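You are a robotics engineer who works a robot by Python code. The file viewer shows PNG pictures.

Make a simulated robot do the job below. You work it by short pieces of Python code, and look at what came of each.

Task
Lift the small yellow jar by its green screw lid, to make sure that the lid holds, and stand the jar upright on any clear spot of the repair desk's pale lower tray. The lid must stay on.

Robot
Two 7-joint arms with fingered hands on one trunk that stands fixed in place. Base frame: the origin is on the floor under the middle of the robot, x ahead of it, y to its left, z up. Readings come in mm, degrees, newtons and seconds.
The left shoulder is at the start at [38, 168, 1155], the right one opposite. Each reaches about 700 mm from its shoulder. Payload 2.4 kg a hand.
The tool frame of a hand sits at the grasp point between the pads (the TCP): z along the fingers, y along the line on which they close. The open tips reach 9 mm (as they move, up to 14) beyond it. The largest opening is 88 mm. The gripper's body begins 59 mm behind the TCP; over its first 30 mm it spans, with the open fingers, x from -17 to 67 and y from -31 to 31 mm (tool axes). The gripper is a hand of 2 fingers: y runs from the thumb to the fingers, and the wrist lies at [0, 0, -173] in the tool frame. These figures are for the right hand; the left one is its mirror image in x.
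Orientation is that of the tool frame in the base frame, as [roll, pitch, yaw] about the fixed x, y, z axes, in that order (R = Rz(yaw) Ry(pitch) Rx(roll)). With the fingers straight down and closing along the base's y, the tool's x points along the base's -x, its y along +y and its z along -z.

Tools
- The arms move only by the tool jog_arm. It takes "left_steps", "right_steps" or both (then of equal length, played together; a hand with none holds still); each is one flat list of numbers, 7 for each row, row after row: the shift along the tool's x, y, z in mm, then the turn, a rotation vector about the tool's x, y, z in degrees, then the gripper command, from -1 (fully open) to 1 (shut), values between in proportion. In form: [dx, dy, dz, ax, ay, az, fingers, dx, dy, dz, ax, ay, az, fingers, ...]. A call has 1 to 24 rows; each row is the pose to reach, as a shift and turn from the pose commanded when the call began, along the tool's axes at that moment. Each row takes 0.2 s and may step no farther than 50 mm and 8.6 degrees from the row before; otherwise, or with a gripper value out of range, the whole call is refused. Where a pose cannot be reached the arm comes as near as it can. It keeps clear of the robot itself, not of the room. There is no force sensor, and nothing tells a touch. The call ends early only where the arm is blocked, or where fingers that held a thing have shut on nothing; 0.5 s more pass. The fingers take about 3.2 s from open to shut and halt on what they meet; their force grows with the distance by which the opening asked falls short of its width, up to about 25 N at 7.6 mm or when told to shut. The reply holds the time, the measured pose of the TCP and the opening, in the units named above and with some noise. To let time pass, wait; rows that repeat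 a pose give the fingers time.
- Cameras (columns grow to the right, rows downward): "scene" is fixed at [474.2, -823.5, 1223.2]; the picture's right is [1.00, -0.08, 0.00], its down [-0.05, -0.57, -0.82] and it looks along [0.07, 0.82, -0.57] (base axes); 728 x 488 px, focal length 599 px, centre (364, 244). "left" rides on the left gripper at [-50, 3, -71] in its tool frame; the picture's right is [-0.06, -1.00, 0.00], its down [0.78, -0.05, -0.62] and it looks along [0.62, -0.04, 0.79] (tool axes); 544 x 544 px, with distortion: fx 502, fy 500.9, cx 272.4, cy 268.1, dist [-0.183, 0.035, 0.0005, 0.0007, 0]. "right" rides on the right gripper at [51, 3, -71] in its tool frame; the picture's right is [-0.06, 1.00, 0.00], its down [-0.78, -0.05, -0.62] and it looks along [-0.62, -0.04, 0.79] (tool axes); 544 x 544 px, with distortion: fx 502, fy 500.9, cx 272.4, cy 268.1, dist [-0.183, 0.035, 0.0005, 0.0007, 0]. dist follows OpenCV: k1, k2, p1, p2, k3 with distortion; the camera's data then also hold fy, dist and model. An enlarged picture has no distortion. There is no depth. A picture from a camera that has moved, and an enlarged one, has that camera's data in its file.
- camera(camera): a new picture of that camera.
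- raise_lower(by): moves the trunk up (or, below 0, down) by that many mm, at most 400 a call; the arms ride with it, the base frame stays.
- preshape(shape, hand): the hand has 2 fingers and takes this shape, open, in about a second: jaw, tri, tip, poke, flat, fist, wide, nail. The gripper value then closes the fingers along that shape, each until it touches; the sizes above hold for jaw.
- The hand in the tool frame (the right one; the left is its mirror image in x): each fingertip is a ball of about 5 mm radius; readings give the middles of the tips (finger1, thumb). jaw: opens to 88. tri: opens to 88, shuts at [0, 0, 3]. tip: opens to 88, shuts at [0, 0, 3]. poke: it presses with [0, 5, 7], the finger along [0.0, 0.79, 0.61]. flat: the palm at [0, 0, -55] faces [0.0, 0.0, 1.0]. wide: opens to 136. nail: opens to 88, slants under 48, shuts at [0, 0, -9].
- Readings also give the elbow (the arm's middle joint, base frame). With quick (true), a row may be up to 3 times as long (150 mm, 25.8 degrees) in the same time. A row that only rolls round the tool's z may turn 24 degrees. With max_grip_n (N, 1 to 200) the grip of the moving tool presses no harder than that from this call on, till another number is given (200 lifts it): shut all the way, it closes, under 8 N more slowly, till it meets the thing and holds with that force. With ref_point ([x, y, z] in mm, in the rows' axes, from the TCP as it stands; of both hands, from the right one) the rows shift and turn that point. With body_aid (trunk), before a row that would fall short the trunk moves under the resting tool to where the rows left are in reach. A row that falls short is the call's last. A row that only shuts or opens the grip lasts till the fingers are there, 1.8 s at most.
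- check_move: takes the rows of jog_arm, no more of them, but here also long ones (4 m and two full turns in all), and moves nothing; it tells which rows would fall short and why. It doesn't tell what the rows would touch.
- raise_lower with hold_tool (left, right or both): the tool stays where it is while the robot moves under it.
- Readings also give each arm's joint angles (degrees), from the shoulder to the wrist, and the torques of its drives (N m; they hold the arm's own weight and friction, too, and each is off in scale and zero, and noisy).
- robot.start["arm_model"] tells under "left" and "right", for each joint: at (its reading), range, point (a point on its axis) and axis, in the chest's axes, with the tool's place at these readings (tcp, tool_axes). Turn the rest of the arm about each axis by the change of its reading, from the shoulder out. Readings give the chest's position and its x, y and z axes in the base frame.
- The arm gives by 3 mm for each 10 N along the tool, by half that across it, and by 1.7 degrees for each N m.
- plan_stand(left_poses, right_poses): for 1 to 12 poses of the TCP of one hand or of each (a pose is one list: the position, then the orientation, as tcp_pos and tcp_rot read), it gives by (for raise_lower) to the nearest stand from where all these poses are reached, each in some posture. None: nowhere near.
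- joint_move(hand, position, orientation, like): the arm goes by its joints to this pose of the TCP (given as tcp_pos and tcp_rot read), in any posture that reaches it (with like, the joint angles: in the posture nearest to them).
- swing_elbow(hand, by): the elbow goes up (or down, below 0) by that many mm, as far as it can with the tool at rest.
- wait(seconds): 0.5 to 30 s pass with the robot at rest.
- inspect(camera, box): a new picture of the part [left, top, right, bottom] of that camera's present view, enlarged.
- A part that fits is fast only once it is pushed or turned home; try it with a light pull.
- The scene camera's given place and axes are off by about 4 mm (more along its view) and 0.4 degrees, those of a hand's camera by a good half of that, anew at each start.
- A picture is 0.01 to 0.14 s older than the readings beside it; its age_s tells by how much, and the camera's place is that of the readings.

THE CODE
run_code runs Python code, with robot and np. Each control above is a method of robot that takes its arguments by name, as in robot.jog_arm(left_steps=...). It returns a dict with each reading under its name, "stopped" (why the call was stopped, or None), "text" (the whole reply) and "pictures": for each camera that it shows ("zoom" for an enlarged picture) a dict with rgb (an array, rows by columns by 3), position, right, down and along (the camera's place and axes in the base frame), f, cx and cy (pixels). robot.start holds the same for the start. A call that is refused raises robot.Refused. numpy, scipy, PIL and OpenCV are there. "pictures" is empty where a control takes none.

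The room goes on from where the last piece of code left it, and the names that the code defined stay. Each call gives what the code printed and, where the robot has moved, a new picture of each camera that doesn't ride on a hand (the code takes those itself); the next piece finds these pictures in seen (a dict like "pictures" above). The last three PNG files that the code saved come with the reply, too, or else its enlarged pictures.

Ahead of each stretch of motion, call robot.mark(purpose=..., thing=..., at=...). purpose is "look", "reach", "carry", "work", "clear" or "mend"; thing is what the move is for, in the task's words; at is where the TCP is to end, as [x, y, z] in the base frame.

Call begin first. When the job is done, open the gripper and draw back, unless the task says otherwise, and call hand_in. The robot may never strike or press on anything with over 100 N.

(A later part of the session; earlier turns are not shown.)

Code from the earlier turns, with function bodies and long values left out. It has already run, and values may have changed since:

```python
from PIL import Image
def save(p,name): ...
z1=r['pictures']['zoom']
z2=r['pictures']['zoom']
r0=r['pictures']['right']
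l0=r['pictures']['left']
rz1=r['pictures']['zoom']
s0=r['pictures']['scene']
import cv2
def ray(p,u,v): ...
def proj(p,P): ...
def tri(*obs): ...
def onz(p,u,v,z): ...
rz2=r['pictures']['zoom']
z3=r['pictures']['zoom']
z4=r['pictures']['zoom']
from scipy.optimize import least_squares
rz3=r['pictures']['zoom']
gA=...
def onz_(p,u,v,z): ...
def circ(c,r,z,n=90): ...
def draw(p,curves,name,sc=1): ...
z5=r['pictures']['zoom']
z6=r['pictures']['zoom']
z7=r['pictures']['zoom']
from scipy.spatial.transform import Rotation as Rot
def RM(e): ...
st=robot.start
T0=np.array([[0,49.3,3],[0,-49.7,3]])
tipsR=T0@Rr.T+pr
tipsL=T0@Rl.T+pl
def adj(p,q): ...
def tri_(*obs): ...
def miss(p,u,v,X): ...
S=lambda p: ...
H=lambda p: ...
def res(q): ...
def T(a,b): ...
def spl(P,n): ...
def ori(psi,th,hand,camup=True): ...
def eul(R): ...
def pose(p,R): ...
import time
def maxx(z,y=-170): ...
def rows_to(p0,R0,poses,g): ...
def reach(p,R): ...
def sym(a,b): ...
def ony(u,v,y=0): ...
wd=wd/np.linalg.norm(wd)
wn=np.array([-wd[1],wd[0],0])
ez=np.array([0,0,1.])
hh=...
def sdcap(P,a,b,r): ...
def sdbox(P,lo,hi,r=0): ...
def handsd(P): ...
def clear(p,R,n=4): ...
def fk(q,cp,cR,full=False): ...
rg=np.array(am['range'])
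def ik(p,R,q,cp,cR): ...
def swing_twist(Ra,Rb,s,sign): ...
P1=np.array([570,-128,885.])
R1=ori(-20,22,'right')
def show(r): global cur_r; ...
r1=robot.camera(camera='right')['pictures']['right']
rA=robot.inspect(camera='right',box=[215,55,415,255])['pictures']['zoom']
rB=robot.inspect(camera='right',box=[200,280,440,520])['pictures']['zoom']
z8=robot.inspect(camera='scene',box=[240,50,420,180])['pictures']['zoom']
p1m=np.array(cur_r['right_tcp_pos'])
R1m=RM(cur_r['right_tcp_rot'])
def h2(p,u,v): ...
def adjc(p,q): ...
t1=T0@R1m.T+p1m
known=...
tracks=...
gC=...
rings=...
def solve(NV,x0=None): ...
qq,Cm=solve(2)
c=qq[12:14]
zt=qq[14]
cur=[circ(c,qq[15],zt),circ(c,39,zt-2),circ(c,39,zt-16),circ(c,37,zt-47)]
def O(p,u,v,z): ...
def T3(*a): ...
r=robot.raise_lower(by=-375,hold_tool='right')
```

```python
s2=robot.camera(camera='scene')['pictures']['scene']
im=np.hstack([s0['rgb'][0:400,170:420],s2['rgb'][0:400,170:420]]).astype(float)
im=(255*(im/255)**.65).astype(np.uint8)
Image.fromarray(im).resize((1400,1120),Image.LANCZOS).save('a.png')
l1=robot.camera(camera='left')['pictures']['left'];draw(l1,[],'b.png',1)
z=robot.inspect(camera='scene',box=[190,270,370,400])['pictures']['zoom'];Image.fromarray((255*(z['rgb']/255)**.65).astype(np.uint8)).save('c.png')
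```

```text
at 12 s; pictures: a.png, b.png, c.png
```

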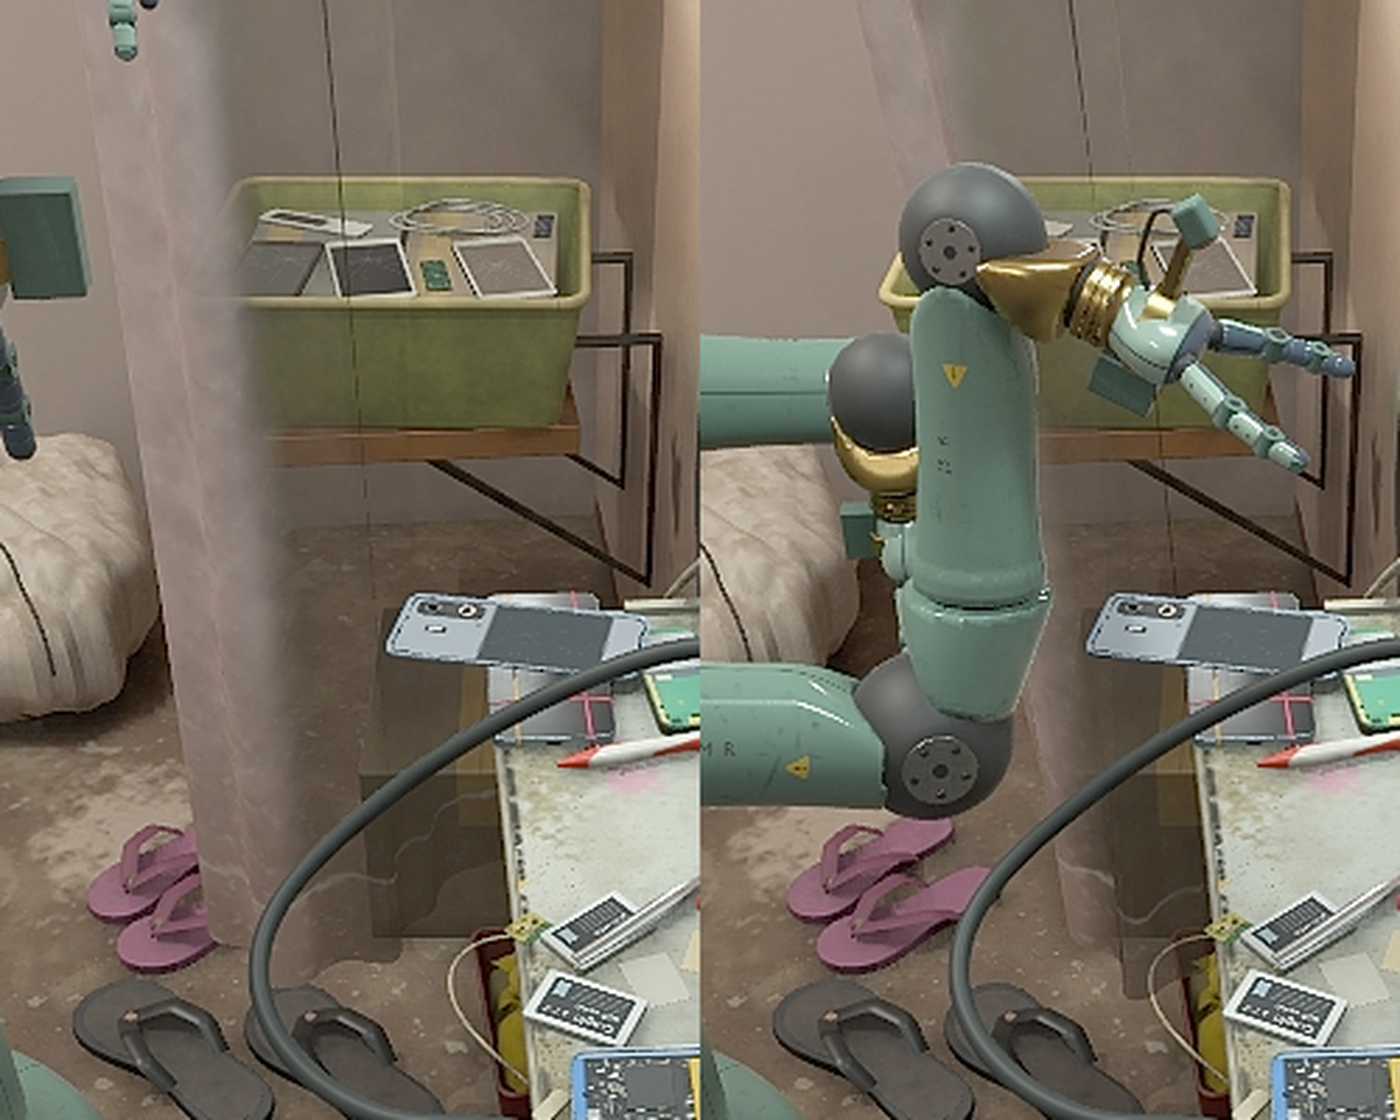

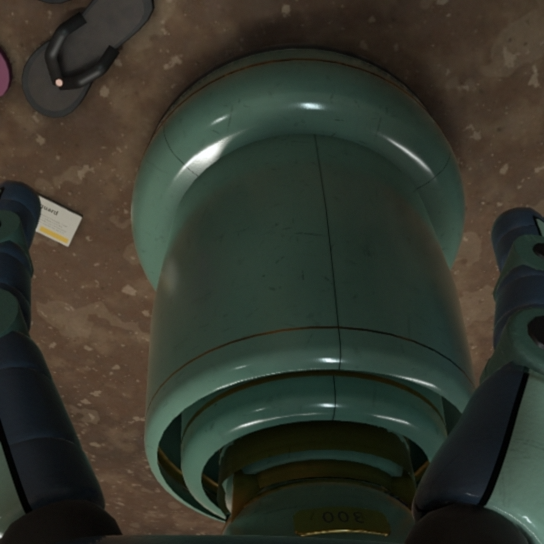

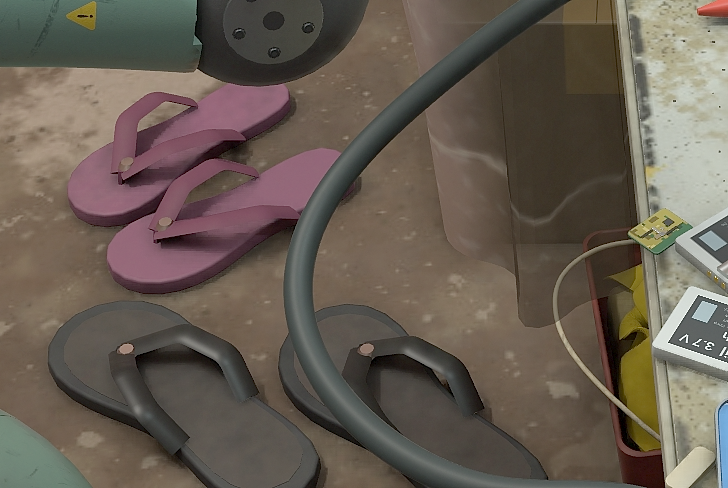

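```python
ims=[]
for i in range(4):
    r=robot.camera(camera='scene');ims.append(r['pictures']['scene']['rgb'][0:400,190:360]);print(r.get('time'));time.sleep(.4)
im=(255*(np.hstack(ims)/255)**.65).astype(np.uint8);Image.fromarray(im).resize((1360,800),Image.LANCZOS).save('a.png')
cp1=np.array(cur_r['chest position']);cR1=np.array(cur_r['chest axes']).T
am=st['arm_model']['left']
ql=np.array(cur_r['left_joint angles']);pl1=np.array(cur_r['left_tcp_pos']);Rl1=RM(cur_r['left_tcp_rot'])
for d in([-30,0,-160],[-50,0,-170],[-40,-10,-190]):
    q=ql.copy()
    for s_ in np.linspace(.1,1,10): q,e=ik(pl1+np.array(d)*s_,Rl1,q,cp1,cR1)
    print(d,q.round(),fk(q,cp1,cR1,1)[2][3].round(),robot.check_move(left_steps=rows_to(pl1,Rl1,[(pl1+np.array(d)*s_,Rl1) for s_ in np.linspace(.1,1,10)],-1))['text'][:200])
am=st['arm_model']['right']
```

```text
None
None
None
None
[-30, 0, -160] [  74.   36.  -81.  131. -123.   99.   -0.] [298. 308. 632.] every row is in reach
left fingertips at the last pose, as now bent (base frame): [[321.0, 109.0, 481.0], [321.0, 10.0, 481.0]]
[-50, 0, -170] [  71.   37.  -83.  134. -126.   99.    3.] [292. 309. 624.] every row is in reach
left fingertips at the last pose, as now bent (base frame): [[301.0, 109.0, 471.0], [301.0, 10.0, 471.0]]
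[-40, -10, -190] [  71.   34.  -85.  128. -128.   96.    1.] [293. 299. 617.] every row is in reach
left fingertips at the last pose, as now bent (base frame): [[311.0, 99.0, 451.0], [311.0, 0.0, 451.0]]
at 12 s; pictures: scene, a.png
```

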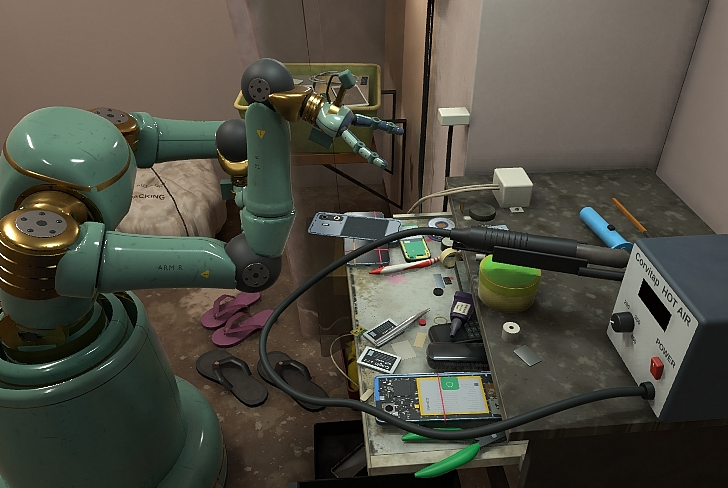

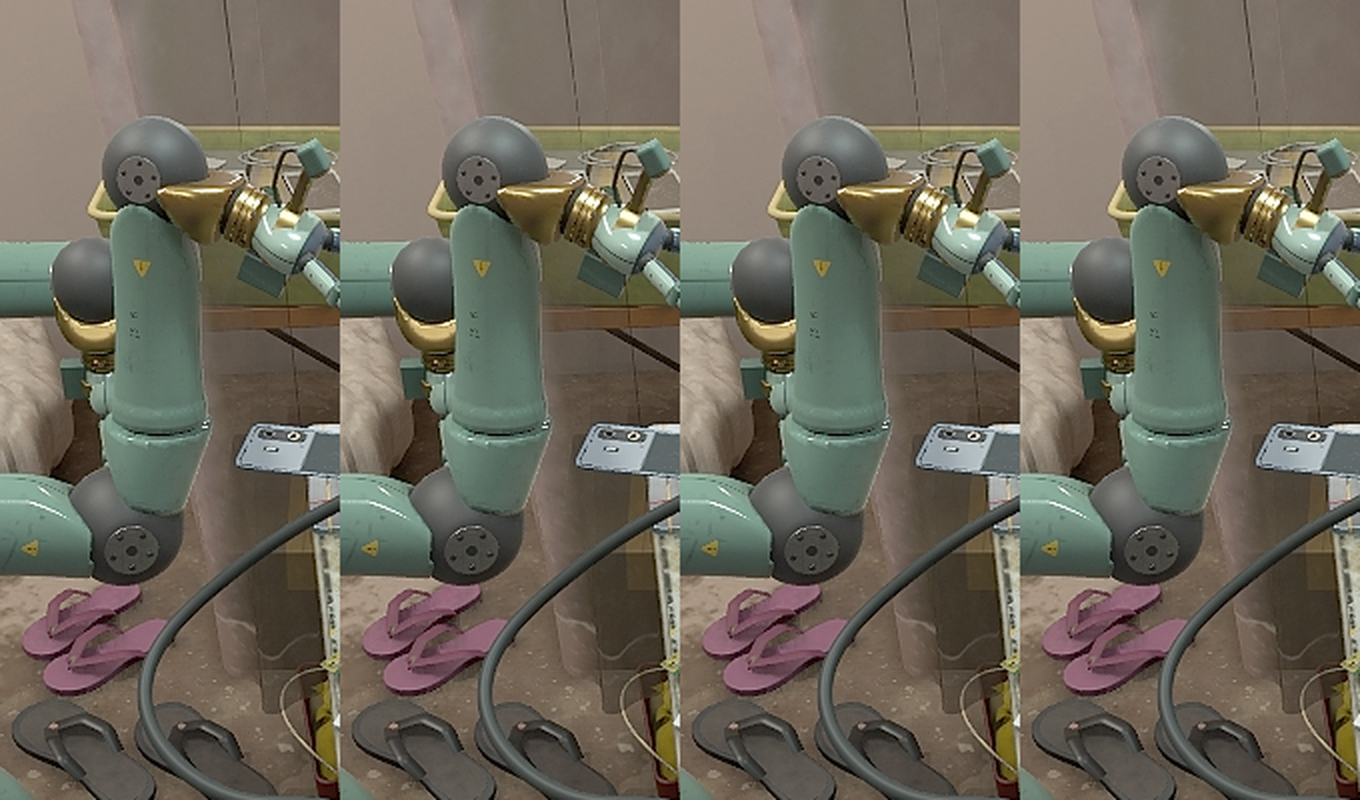

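```python
am=st['arm_model']['left']
PL=np.array([335,85,490.])
def f(x):
    P,Rt,pts=fk(x,cp1,cR1,1);return np.r_[P-PL,3*Rot.from_matrix(Rt@Rl1.T).as_rotvec(degrees=True),.02*(pts[3]-[200,235,535])]
qL=least_squares(f,np.clip(ql,rg[:,0]+.1,rg[:,1]-.1),bounds=(rg[:,0],rg[:,1]-3)) .x if False else least_squares(f,np.clip(ql,rg[:,0]+4,rg[:,1]-4),bounds=(rg[:,0]+3,rg[:,1]-3)).x
print(qL.round())
for s_ in np.linspace(0,1,6):
    P,Rt,pts=fk(ql+(qL-ql)*s_,cp1,cR1,1);print(P.round(),pts[3].round(),pts[5].round())
am=st['arm_model']['right']
```

```text
[  55.   36.  -57.  132. -129.  112.  -15.]
[349.  61. 644.] [349. 289. 712.] [349.  61. 817.]
[354.  62. 614.] [336. 293. 681.] [354.  66. 787.]
[355.  64. 583.] [320. 297. 653.] [356.  71. 755.]
[353.  69. 551.] [300. 301. 627.] [353.  75. 724.]
[346.  76. 520.] [277. 305. 605.] [346.  80. 693.]
[335.  85. 490.] [251. 309. 586.] [335.  85. 663.]
at 12 s; pictures: none, as the robot has not moved
```

```python
am=st['arm_model']['left']
def f(x):
    P,Rt,pts=fk(x,cp1,cR1,1);return np.r_[pts[3]-[215,235,532],.5*(pts[5]-[345,70,670]),.3*(P-[360,60,500]),.1*(x-ql)]
qL=least_squares(f,np.clip(ql,rg[:,0]+4,rg[:,1]-4),bounds=(rg[:,0]+3,rg[:,1]-3)).x
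print(qL.round())
for s_ in np.linspace(0,1,6):
    P,Rt,pts=fk(ql+(qL-ql)*s_,cp1,cR1,1);print(P.round(),pts[3].round(),pts[5].round(),(P+Rt@[-65,0,-88]).round())
PL,RL=P,Rt
am=st['arm_model']['right']
```

```text
[  40.   18.  -38.  129. -149.  112.    7.]
[349.  61. 644.] [349. 289. 712.] [349.  61. 817.] [414.  61. 732.]
[360.  42. 618.] [338. 279. 668.] [354.  60. 790.] [422.  57. 707.]
[370.  28. 592.] [318. 268. 626.] [357.  61. 762.] [427.  59. 681.]
[376.  21. 565.] [291. 258. 589.] [357.  63. 732.] [427.  66. 651.]
[379.  23. 535.] [256. 248. 556.] [353.  67. 700.] [422.  79. 619.]
[375.  34. 501.] [214. 237. 531.] [345.  72. 667.] [409.  96. 585.]
at 12 s; pictures: none, as the robot has not moved
```

```python
robot.mark(purpose='mend',thing='curtain pushed aside by the left elbow',at=[float(v) for v in PL])
r=robot.joint_move(hand='left',position=[float(v) for v in PL],orientation=[float(v) for v in eul(RL)],like=[float(v) for v in qL]);show(r);print(r['left_joint angles'])
```

```text
stopped None
time 14.1
right_tcp_pos [571.4, -129.4, 885.0]
right_tcp_rot [179.6, -68.0, -19.4]
right_gripper_width 88.1
right_fingertips [[0.5, 48.7, 4.4], [-0.2, -49.9, 2.9]]
right_joint angles [92.3, -8.7, -12.2, 104.2, -27.7, -111.4, 100.8]
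right_joint torques [10.21, -0.67, 0.66, 0.52, 0.01, 0.1, -0.02]
right_elbow [373.4, -124.4, 706.7]
left_tcp_pos [375.8, 34.6, 500.1]
left_elbow [250.3, 284.2, 567.4]
trunk travel left (down, up) [-10.0, 840.0]
chest position [97.5, 0.0, 780.3]
chest axes [[0.9258, -0.0002, -0.3781], [0.0, 1.0, -0.0005], [0.3781, 0.0005, 0.9258]]
psi,th,roll [-19.8  22.    0.1]
[52.0, 29.8, -51.4, 130.2, -137.4, 102.2, 21.0]
at 14 s; pictures: scene
```

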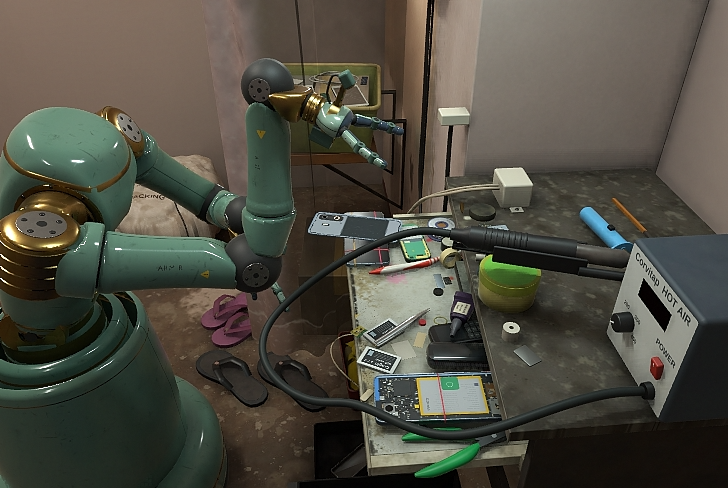

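```python
s3=robot.camera(camera='scene')['pictures']['scene']
im=np.hstack([s0['rgb'][0:400,170:420],s3['rgb'][0:400,170:420]]).astype(float)
Image.fromarray((255*(im/255)**.65).astype(np.uint8)).resize((1000,800),Image.LANCZOS).save('a.png')
W0=np.array([638.5,-207,801.5])
t=np.linspace(0,2*np.pi,24,endpoint=False)
ob={}
ob['wand']=np.array([W0+s*wd+np.interp(s,[0,14,24,150,151,205],[8,9,15.5,16,13,13])*(np.cos(a)*wn+np.sin(a)*ez) for s in range(0,200,3) for a in t])
ob['holder']=np.array([W0*[1,1,0]+s*wd+n*wn+z*ez for s in range(56,165,3) for n,z in [(n,780.5) for n in range(-20,21,4)]+[(sg*20.5,z) for sg in(-1,1) for z in range(781,805,4)]]+[W0*[1,1,0]+s*wd+n*wn+780.5*ez for s in range(3,56,3) for n in(-6,-3,0,3,6)])
B0=np.array([705.8,-168.4,0])
ob['bottle']=np.array([B0+[r*np.cos(a),r*np.sin(a),z] for z in range(700,735,2) for r in[np.interp(z,[700,705,713,723,734],[10,13,13,6,4.5])] for a in t])
hh[:5]=[[638.5,-207,801.5],[617,-196.3,797],[590.6,-187.5,790],[560,-181,780],[521,-176.6,760]];hc=spl(hh.astype(float),200)
ob['hose']=np.concatenate([hc+5.5*v for v in np.r_[np.eye(3),-np.eye(3)]])
ob['desk']=np.array([[681+(y+194)*.082+dx,y,700] for y in range(-300,50,5) for dx in range(0,100,5)]+[[681+(y+194)*.082,y,z] for y in range(-300,50,5) for z in(680,690)])
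ob['small']=np.array([[x,y,712] for x in range(696,725,4) for y in range(-158,-130,4)]+[[x,y,721] for x in range(720,764,4) for y in range(-134,-74,4)]+[[x,-175+(x-720)*.16+d,726] for x in range(718,768,3) for d in(-5,0,5)]+[[702.7+10*np.cos(a),-295.8+10*np.sin(a),716] for a in t])
ob['tray']=np.array([[x,y,650] for x in range(455,620,8) for y in range(-30,80,8)]+[[x,y,645] for x in range(625,700,8) for y in range(-260,-180,8)]+[[x,y,645] for x in range(655,700,8) for y in range(-180,-120,8)]+[[x,y,652] for x in range(668,700,8) for y in range(-55,-20,8)])
def handsd(P,w=49.5):
    d={}
    for sg in(1,-1):
        d['f%+d'%sg]=np.minimum(np.minimum(sdcap(P,[0,sg*20,-59],[0,sg*39,-33],8.5),sdcap(P,[0,sg*39,-33],[0,sg*46.5,-11.5],7.5)),sdcap(P,[0,sg*46.5,-11.5],[0,sg*w,3],6))
    d['palm']=sdbox(P,[-19,-31,-100],[19,31,-55],12)
    d['box']=sdbox(P,[-42,-16,-104],[-14,16,-72])
    d['cam']=sdbox(P,[47,-8,-100],[66,13,-71],4)
    d['brk']=sdbox(P,[15,-6,-103],[55,10,-78])
    d['wrist']=np.minimum(sdcap(P,[0,0,-115],[0,0,-140],26),sdcap(P,[0,0,-155],[0,0,-173],36))
    return d
def jarclear(c,n=2):
    o=[]
    for k,P in ob.items():
        q=np.c_[np.linalg.norm(P[:,:2]-c[:2],axis=1)-39,np.abs(P[:,2]-(c[2]-14))-23]
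        o.append((round(float((np.linalg.norm(np.maximum(q,0),axis=1)+np.minimum(q.max(1),0)).min()),1),k))
    return sorted(o)[:n]
J=np.array([720.3,-218.8,737.])
pc,Rc=P1.copy(),R1.copy()
for psi in(-46,-50,-54,-58):
    for th in(16,20,24):
        R=ori(psi,th,'right');ps=[(J-R[:,2]*120,R),(J,R)]
        print(psi,th,clear(J,R,3),'| lifted',clear(J+[-2,-1,10],R,2),robot.check_move(right_steps=rows_to(pc,Rc,ps,-1))['text'][:110].split('\n')[0])
```

```text
-46 16 [(6.9, 'bottle', 'f-1'), (6.9, 'small', 'f-1'), (10.0, 'bottle', 'palm')] | lifted [(9.6, 'holder', 'palm'), (12.4, 'holder', 'f+1')] every row is in reach
-46 20 [(7.7, 'small', 'f-1'), (9.8, 'bottle', 'f-1'), (12.7, 'bottle', 'palm')] | lifted [(7.6, 'holder', 'palm'), (9.2, 'holder', 'f+1')] every row is in reach
-46 24 [(8.5, 'small', 'f-1'), (10.3, 'holder', 'palm'), (12.7, 'bottle', 'f-1')] | lifted [(5.6, 'wand', 'palm'), (6.0, 'holder', 'f+1')] every row is in reach
-50 16 [(7.5, 'small', 'f-1'), (7.8, 'bottle', 'f-1'), (8.4, 'bottle', 'palm')] | lifted [(13.3, 'holder', 'f+1'), (13.8, 'holder', 'palm')] every row is in reach
-50 20 [(8.3, 'small', 'f-1'), (10.9, 'bottle', 'f-1'), (11.3, 'bottle', 'palm')] | lifted [(10.3, 'holder', 'f+1'), (11.9, 'holder', 'palm')] every row is in reach
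-50 24 [(9.1, 'small', 'f-1'), (13.8, 'bottle', 'f-1'), (14.1, 'holder', 'palm')] | lifted [(7.3, 'holder', 'f+1'), (8.7, 'wand', 'palm')] every row is in reach
-54 16 [(7.4, 'bottle', 'palm'), (8.4, 'small', 'f-1'), (8.8, 'bottle', 'f-1')] | lifted [(14.2, 'holder', 'f+1'), (15.9, 'bottle', 'palm')] every row is in reach
-54 20 [(9.3, 'small', 'f-1'), (10.5, 'bottle', 'palm'), (12.0, 'bottle', 'f-1')] | lifted [(11.3, 'holder', 'f+1'), (15.5, 'wand', 'palm')] every row is in reach
-54 24 [(10.1, 'small', 'f-1'), (14.0, 'bottle', 'palm'), (15.1, 'bottle', 'f-1')] | lifted [(8.5, 'holder', 'f+1'), (11.7, 'wand', 'palm')] every row is in reach
-58 16 [(6.6, 'bottle', 'palm'), (6.7, 'small', 'box'), (9.3, 'small', 'f-1')] | lifted [(15.0, 'holder', 'f+1'), (15.3, 'bottle', 'palm')] right hand would fall short: row 2 (row 2: the arm is stretched; short by 8.0 mm and 0.0 degrees; no clear pos
-58 20 [(10.0, 'bottle', 'palm'), (10.4, 'small', 'f-1'), (11.7, 'small', 'box')] | lifted [(12.4, 'holder', 'f+1'), (18.5, 'wand', 'palm')] right hand would fall short: row 2 (row 2: the arm is stretched; short by 11.0 mm and 0.0 degrees; no clear po
-58 24 [(11.4, 'small', 'f-1'), (13.5, 'bottle', 'palm'), (16.4, 'bottle', 'f-1')] | lifted [(9.7, 'holder', 'f+1'), (15.0, 'wand', 'palm')] right hand would fall short: row 2 (row 2: the arm is stretched; short by 21.0 mm and 0.0 degrees; no clear po
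at 14 s; pictures: scene, a.png
```

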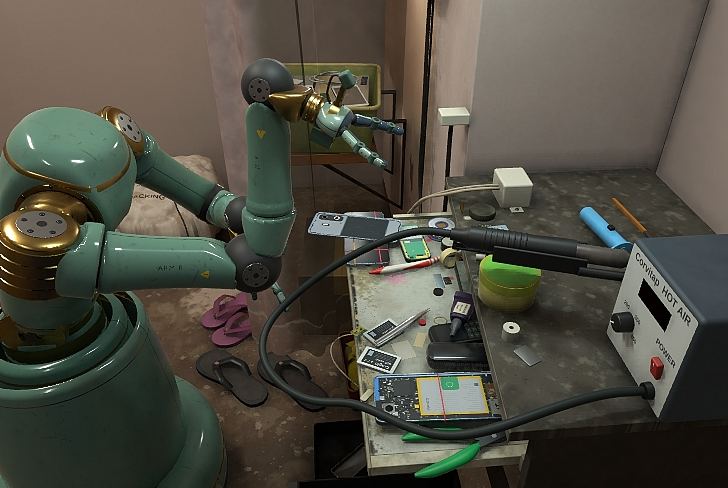

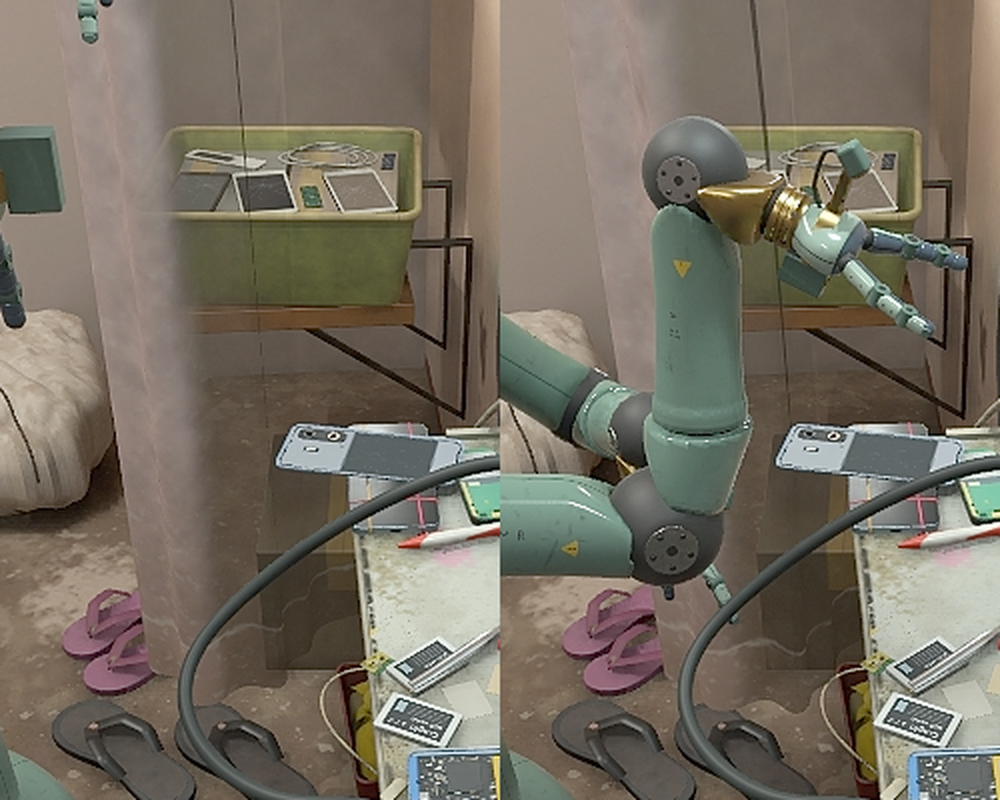

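```python
RG=ori(-51,20,'right');zg=RG[:,2]
PRE=J-zg*60+[0,0,3]
def bez(P,s):
    P=[np.array(p,float) for p in P]
    while len(P)>1: P=[a+(b-a)*s for a,b in zip(P,P[1:])]
    return P[0]
sm=lambda s:s*s*(3-2*s)
N=14;path=[]
cp1=np.array(cur_r['chest position']);cR1=np.array(cur_r['chest axes']).T
q=np.array(cur_r['right_joint angles'])
def armclear(q):
    pts=fk(q,cp1,cR1,1)[2]
    return sorted([(round(float(min(sdcap(P,pts[3],pts[5],45).min(),sdcap(P,pts[1],pts[3],48).min())),0),k) for k,P in ob.items()])[0],pts[3].round()
for i in range(1,N+1):
    s_=.5*sm(i/N)+.5*i/N
    p=bez([P1,[600,-112,835],J-zg*125+[0,0,8],PRE],s_);u=min(1,s_/.85);R=ori(-20-31*u,22-2*u,'right');path.append((p,R))
    q,e=ik(p,R,q,cp1,cR1);print(p.round(),clear(p,R,2),q.round(),armclear(q))
for d in(50,40,30,20,10,0): print(d,clear(J-zg*d+[0,0,d/20],RG,3))
print(robot.check_move(right_steps=rows_to(pc,Rc,path,-1))['text'])
```

```text
[ 574. -126.  879.] [(82.6, 'hose', 'f+1'), (104.4, 'wand', 'f+1')] [  91.   -9.  -13.  103.  -29. -109.  103.] ((34.0, 'hose'), array([ 371., -119.,  703.]))
[ 579. -124.  870.] [(74.2, 'hose', 'f+1'), (97.5, 'wand', 'f+1')] [  90.   -9.  -14.  101.  -31. -108.  105.] ((34.0, 'hose'), array([ 369., -118.,  698.]))
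[ 586. -123.  860.] [(64.2, 'hose', 'f+1'), (89.3, 'wand', 'f+1')] [  89.   -9.  -16.   99.  -33. -107.  108.] ((35.0, 'hose'), array([ 367., -117.,  693.]))
[ 594. -122.  849.] [(53.1, 'hose', 'f+1'), (80.1, 'wand', 'f+1')] [  88.   -9.  -17.   97.  -36. -105.  111.] ((36.0, 'hose'), array([ 365., -116.,  689.]))
[ 604. -122.  838.] [(41.6, 'hose', 'f+1'), (70.3, 'wand', 'f+1')] [  87.   -9.  -18.   93.  -38. -103.  115.] ((37.0, 'hose'), array([ 364., -115.,  685.]))
[ 614. -124.  826.] [(30.3, 'hose', 'f+1'), (60.1, 'wand', 'f+1')] [  86.   -9.  -19.   89.  -40. -101.  119.] ((38.0, 'hose'), array([ 363., -115.,  683.]))
[ 624. -128.  814.] [(20.2, 'hose', 'f+1'), (50.1, 'wand', 'f+1')] [ 86.  -9. -19.  85. -42. -99. 123.] ((38.0, 'hose'), array([ 363., -115.,  682.]))
[ 635. -133.  803.] [(10.5, 'hose', 'f+1'), (40.4, 'wand', 'f+1')] [ 87.  -9. -19.  80. -44. -98. 127.] ((37.0, 'hose'), array([ 364., -115.,  684.]))
[ 646. -139.  793.] [(6.8, 'hose', 'f+1'), (31.7, 'wand', 'f+1')] [ 87.  -9. -19.  74. -46. -96. 132.] ((36.0, 'hose'), array([ 365., -116.,  687.]))
[ 656. -146.  784.] [(11.5, 'hose', 'f+1'), (24.7, 'holder', 'f+1')] [ 89.  -9. -19.  68. -47. -95. 136.] ((36.0, 'hose'), array([ 367., -116.,  693.]))
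[ 665. -154.  776.] [(15.7, 'holder', 'f+1'), (15.9, 'hose', 'f+1')] [ 90.  -9. -19.  62. -48. -93. 140.] ((35.0, 'hose'), array([ 369., -117.,  700.]))
[ 673. -162.  769.] [(10.0, 'holder', 'f+1'), (18.8, 'hose', 'f+1')] [ 91.  -8. -18.  59. -48. -91. 142.] ((33.0, 'hose'), array([ 370., -120.,  703.]))
[ 680. -169.  764.] [(10.5, 'holder', 'f+1'), (22.0, 'hose', 'f+1')] [ 91.  -7. -18.  57. -48. -89. 143.] ((30.0, 'hose'), array([ 372., -123.,  704.]))
[ 685. -175.  761.] [(10.0, 'holder', 'f+1'), (23.3, 'wand', 'f+1')] [ 92.  -7. -18.  55. -47. -88. 143.] ((29.0, 'hose'), array([ 372., -126.,  706.]))
50 [(11.2, 'holder', 'f+1'), (23.6, 'wand', 'f+1'), (26.0, 'hose', 'f+1')]
40 [(12.5, 'holder', 'f+1'), (20.5, 'small', 'f-1'), (23.1, 'wand', 'f+1')]
30 [(13.5, 'holder', 'f+1'), (15.8, 'small', 'f-1'), (21.0, 'bottle', 'f-1')]
20 [(11.8, 'small', 'f-1'), (15.9, 'holder', 'f+1'), (17.7, 'bottle', 'f-1')]
10 [(10.0, 'small', 'f-1'), (14.0, 'bottle', 'f-1'), (18.2, 'holder', 'f+1')]
0 [(8.5, 'small', 'f-1'), (11.1, 'bottle', 'f-1'), (11.1, 'bottle', 'palm')]
every row is in reach
right fingertips at the last pose, as now bent (base frame): [[649.0, -209.0, 759.0], [725.0, -146.0, 759.0]]
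at 14 s; pictures: scene
```

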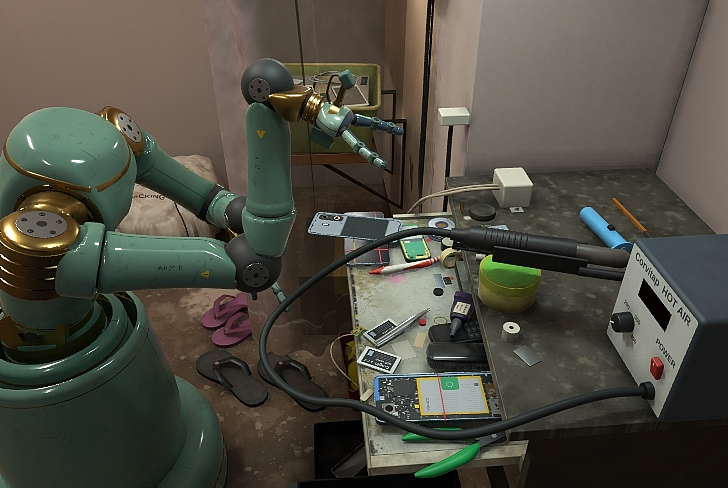

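```python
PRE=J-zg*65+[0,0,-2]
path=[]
for i in range(1,N+1):
    s_=.5*sm(i/N)+.5*i/N
    p=bez([P1,[598,-100,815],J-zg*135+[0,0,-14],PRE],s_);u=min(1,s_/.85);path.append((p,ori(-20-31*u,22-2*u,'right')))
cl=[clear(p,R,1)[0] for p,R in path];print(cl)
assert min(cl)[0]>11
def go(path,g,**kw):
    global pc,Rc
    r=robot.jog_arm(right_steps=rows_to(pc,Rc,path,g),**kw)
    pc,Rc=np.array(path[-1][0],float),path[-1][1];show(r);print('commanded',pc.round(1));return r
robot.mark(purpose='reach',thing='green screw lid of the small yellow jar',at=[float(v) for v in PRE])
r=go(path,-1)
r2=robot.camera(camera='right')['pictures']['right'];r2['g']=2
Cn=lambda p:adjc(p,qq[6:12])
draw(Cn(r2),cur,'a.png',2)
z9=robot.inspect(camera='scene',box=[390,170,570,320])['pictures']['zoom'];z9['g']='s'
p2m=np.array(r['right_tcp_pos']);R2m=RM(r['right_tcp_rot'])
draw(Cm(z9),[T0@R2m.T+p2m],'b.png',2)
```

```text
[(80.6, 'hose', 'f+1'), (69.9, 'hose', 'f+1'), (58.1, 'hose', 'f+1'), (46.1, 'hose', 'f+1'), (34.9, 'hose', 'f+1'), (25.1, 'hose', 'f+1'), (17.0, 'hose', 'f+1'), (14.3, 'hose', 'f+1'), (17.1, 'hose', 'f+1'), (21.1, 'hose', 'f+1'), (24.3, 'hose', 'f+1'), (19.5, 'holder', 'f+1'), (17.1, 'holder', 'f+1'), (14.9, 'holder', 'f+1')]
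stopped None
time 17.5
right_tcp_pos [683.5, -170.5, 757.2]
right_tcp_rot [179.9, -70.0, -50.8]
right_gripper_width 88.1
right_fingertips [[0.5, 48.7, 4.4], [-0.2, -49.9, 2.9]]
right_joint angles [90.1, -8.3, -16.1, 57.8, -49.6, -88.1, 142.0]
right_joint torques [12.35, -1.14, 0.68, 2.02, -0.18, 0.04, -0.01]
right_elbow [371.8, -123.6, 698.4]
left_tcp_pos [375.8, 34.8, 500.1]
left_elbow [251.0, 283.0, 570.5]
trunk travel left (down, up) [-10.0, 840.0]
chest position [97.8, 0.0, 780.3]
chest axes [[0.9257, -0.0002, -0.3784], [0.0, 1.0, -0.0006], [0.3784, 0.0005, 0.9257]]
psi,th,roll [-50.9  20.    0. ]
commanded [ 681.9 -171.3  757.2]
at 18 s; pictures: scene, a.png, b.png
```

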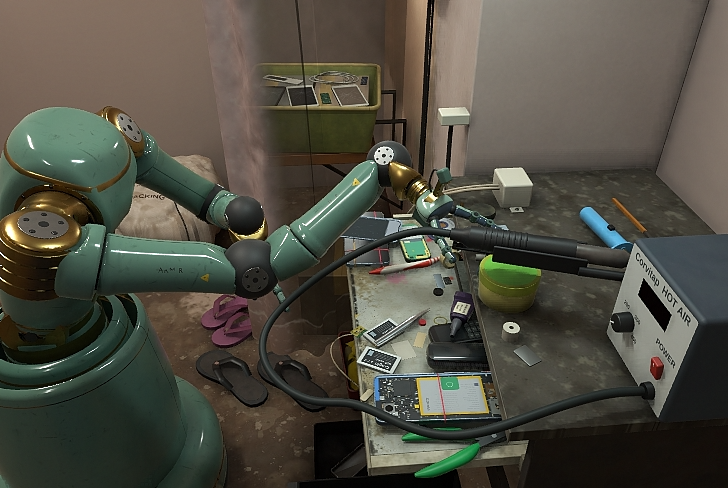

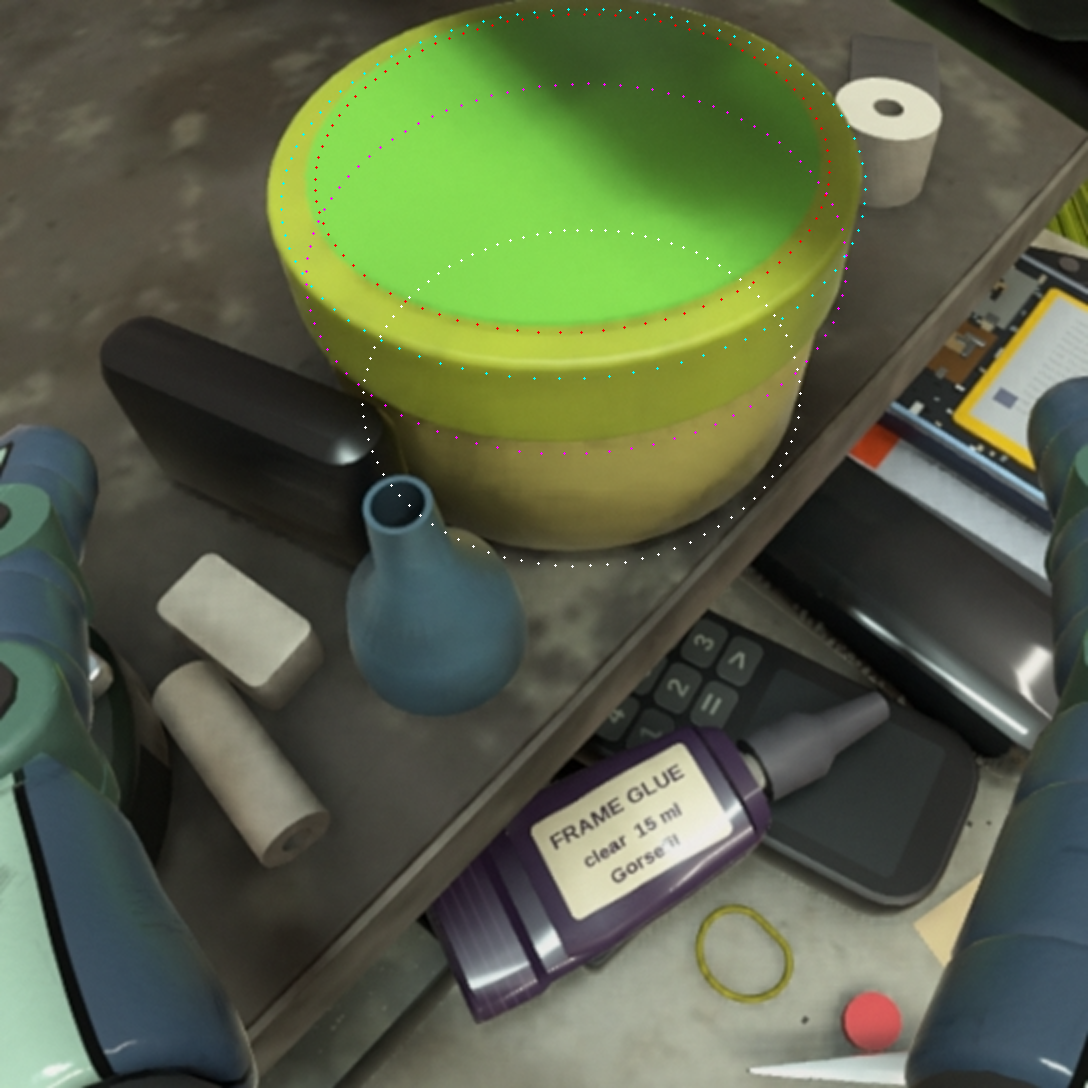

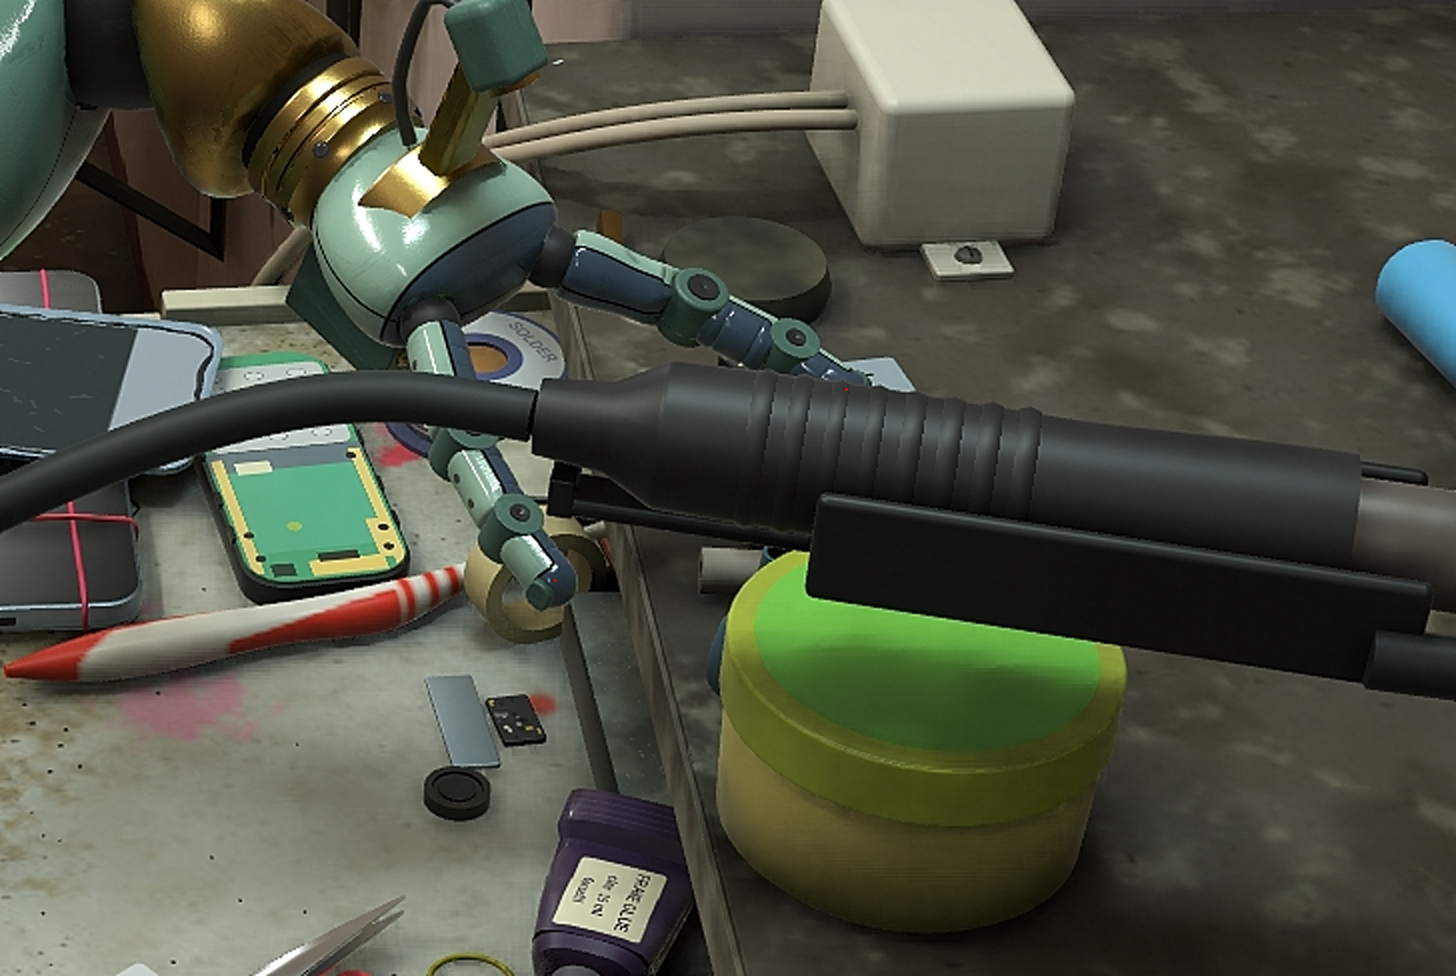

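```python
im=r2['rgb'].astype(float);ratio=im[...,0]/(im[...,1]+1)
m=((ratio<.74)&(im[...,2]<.72*im[...,1])).astype(np.uint8);m=cv2.morphologyEx(m,cv2.MORPH_OPEN,np.ones((3,3)))
n,lab=cv2.connectedComponents(m);mm=(lab==lab[100,250]).astype(np.uint8)
ct=max(cv2.findContours(mm,cv2.RETR_EXTERNAL,cv2.CHAIN_APPROX_NONE)[0],key=len)[:,0].astype(float)
gD=[tuple(a) for a in ct[::len(ct)//20]];print(np.array(gD).T*2)
rings.append((r2,gD))
tracks['red'].append(h2(r2,873,1021));tracks['ring'].append(h2(r2,744,953));tracks['roll'].append(h2(r2,888,107));tracks['mouth'].append(h2(r2,398,504));tracks['t2'].append(h2(r2,914,926))
known.append(h2(z9,553,582)+((T0@R2m.T+p2m)[0],))
qq,Cm=solve(3)
for k in('red','t2','roll','mouth','hold'): print(k,T3(*tracks[k]))
print('dark top',T3(h2(r2,140,340),h2(rA,150,395)),T3(h2(r2,345,430),h2(rA,300,590)))
c=qq[12:14];zt=qq[14]
cur=[circ(c,qq[15],zt),circ(c,39,zt-2),circ(c,39,zt-15),circ(c,37,zt-46)]
ball=[np.array([[5.5*np.cos(a)*np.cos(b),5.5*np.sin(a)*np.cos(b),5.5*np.sin(b)] for a in t for b in np.linspace(-1.3,1.3,9)])+x for x in T0@R2m.T+p2m]
draw(Cm(r2),cur+ball,'a.png',2)
```

```text
[[554. 494. 434. 374. 322. 306. 330. 382. 442. 502. 562. 622. 682. 742.
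  798. 818. 800. 742. 682. 622. 562.]
 [ 12.  20.  36.  68. 124. 184. 244. 288. 312. 322. 324. 318. 302. 274.
  222. 162. 102.  52.  28.  16.  12.]]
[ 3.5400e+00  1.0500e+00 -1.8000e+00 -1.8000e-01  2.7000e-01 -4.2000e-01
 -1.2900e+00  1.0500e+00  1.4000e-01 -1.1000e-01  2.0000e-02 -1.3000e-01
  7.2077e+02 -2.1866e+02  7.4592e+02  3.3910e+01 -5.0000e-02  8.0000e-02
  3.0000e-02 -5.0000e-02  3.0000e-02  2.0000e-02 -2.5000e-01 -1.9000e-01
  0.0000e+00  2.0000e-02 -7.0000e-02 -9.0000e-02  2.6000e-01  1.4000e-01
 -2.0000e-02  1.0000e-02  4.0000e-02  2.0000e-02] cost 26.2663730184278 251
sd [0.69605916 0.70617223 0.7552834  0.17637587]
red (array([ 618.2, -175.7,  623.3]), [0.3, 0.4, 0.2, 0.1])
t2 (array([ 620.9, -197.2,  620.1]), [0.5, 0.3, 0.2, 0.4])
roll (array([ 703.2, -295.7,  715.7]), [0.2, 0.3, 0.1, 0.3])
mouth (array([ 706.2, -168.3,  733.1]), [0.0, 0.1, 0.0])
hold (array([ 685.9, -244.7,  802.6]), [0.2, 0.2, 0.1])
dark top (array([ 756.2, -167.6,  731.5]), [0.1, 0.1]) (array([ 721.5, -173.9,  729.6]), [0.1, 0.1])
at 18 s; pictures: a.png
```

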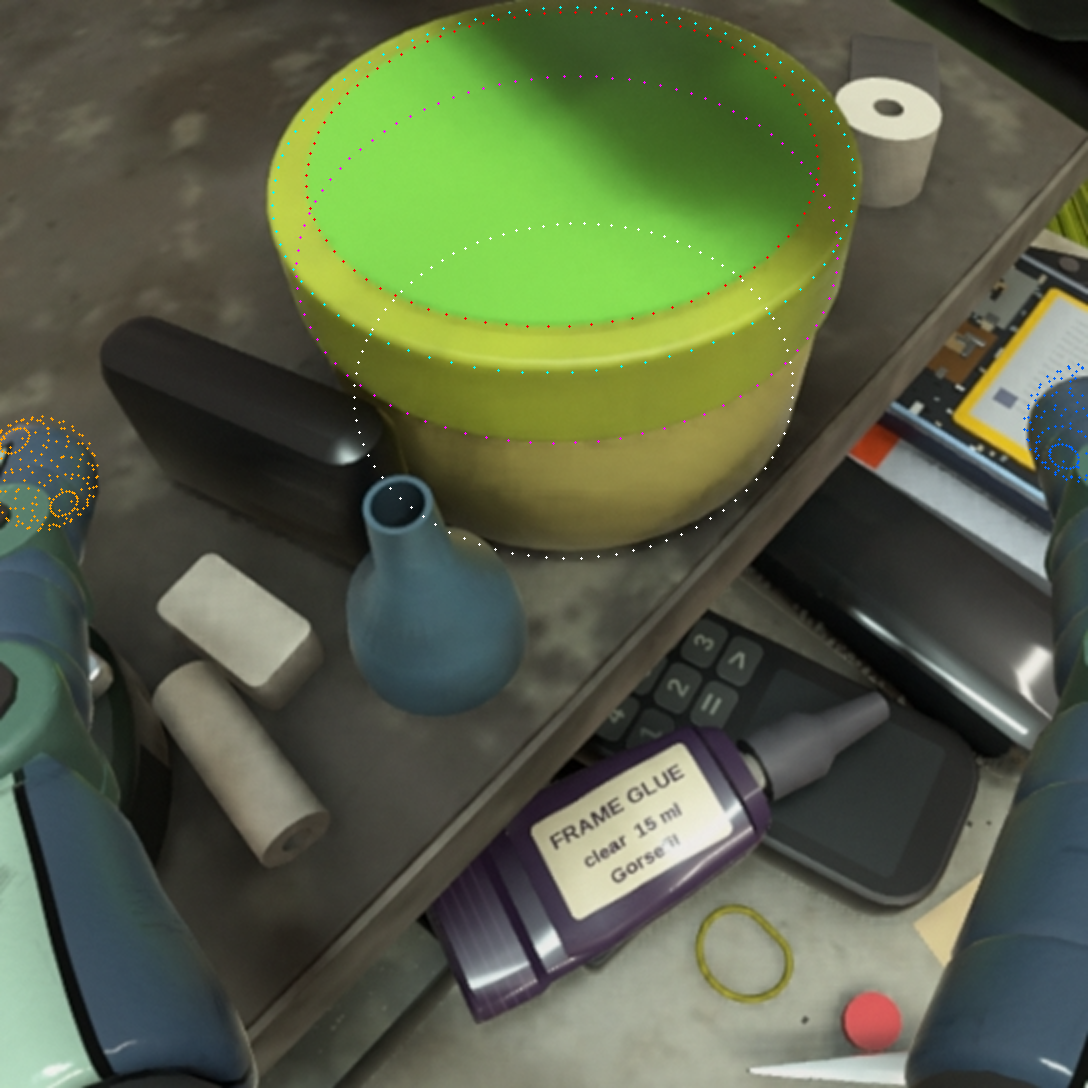

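```python
ob['dark']=np.array([[x,-174+(x-721)*.18+d,731-abs(d)*.3] for x in range(718,762,2) for d in(-5,-2.5,0,2.5,5)])
J=np.array([720.8,-218.7,737.8]);GR=J-3*zg
off=np.array([1.3,.6,0])
ds=[60,52,42,32,22,14,8,4.5,3];path=[]
for d in ds:
    p=J-zg*d+[0,0,np.interp(d,[3,14,32,65],[0,2,2,-2])];print(d,clear(p,RG,2));path.append((p-off*min(1,(65-d)/20),RG))
robot.mark(purpose='reach',thing='green screw lid of the small yellow jar',at=[float(v) for v in GR])
r=go(path,-1)
def look(box=[440,200,590,330],extra=None):
    global rh,zs,pm,Rm
    pm=np.array(cur_r['right_tcp_pos']);Rm=RM(cur_r['right_tcp_rot'])
    rh=robot.camera(camera='right')['pictures']['right'];draw(Cn(rh),extra or [],'a.png',2)
    zs=robot.inspect(camera='scene',box=box)['pictures']['zoom'];zs['g']='s';draw(Cm(zs),extra or [],'b.png',2)
look(extra=cur[:3]);print('jar in tool',Rm.T@(J-pm))
```

```text
60 [(13.3, 'holder', 'f+1'), (26.7, 'wand', 'f+1')]
52 [(13.0, 'holder', 'f+1'), (23.0, 'dark', 'f-1')]
42 [(13.1, 'holder', 'f+1'), (17.5, 'dark', 'f-1')]
32 [(12.2, 'holder', 'f+1'), (13.1, 'dark', 'f-1')]
22 [(10.0, 'dark', 'f-1'), (13.8, 'holder', 'f+1')]
14 [(9.3, 'dark', 'f-1'), (12.2, 'small', 'f-1')]
8 [(7.9, 'dark', 'f-1'), (11.2, 'small', 'f-1')]
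4.5 [(7.0, 'dark', 'f-1'), (10.2, 'small', 'f-1')]
3 [(6.6, 'dark', 'f-1'), (9.6, 'small', 'f-1')]
stopped None
time 20.3
right_tcp_pos [718.2, -217.8, 738.1]
right_tcp_rot [179.7, -70.0, -50.7]
right_gripper_width 88.1
right_fingertips [[0.5, 48.7, 4.4], [-0.2, -49.9, 2.9]]
right_joint angles [95.4, -4.3, -13.5, 41.8, -47.7, -76.5, 147.7]
right_joint torques [12.73, 0.08, 0.73, 2.29, -0.18, 0.0, -0.05]
right_elbow [376.3, -141.7, 724.5]
left_tcp_pos [375.8, 34.7, 500.1]
left_elbow [251.0, 283.0, 570.5]
trunk travel left (down, up) [-10.0, 840.0]
chest position [97.9, -0.1, 780.3]
chest axes [[0.9256, -0.0002, -0.3784], [0.0, 1.0, -0.0004], [0.3784, 0.0004, 0.9256]]
psi,th,roll [-51.   20.    0.1]
commanded [ 717.7 -217.1  738.8]
jar in tool [ 0.5195297  -1.45398847  2.2969559 ]
at 20 s; pictures: scene, a.png, b.png
```

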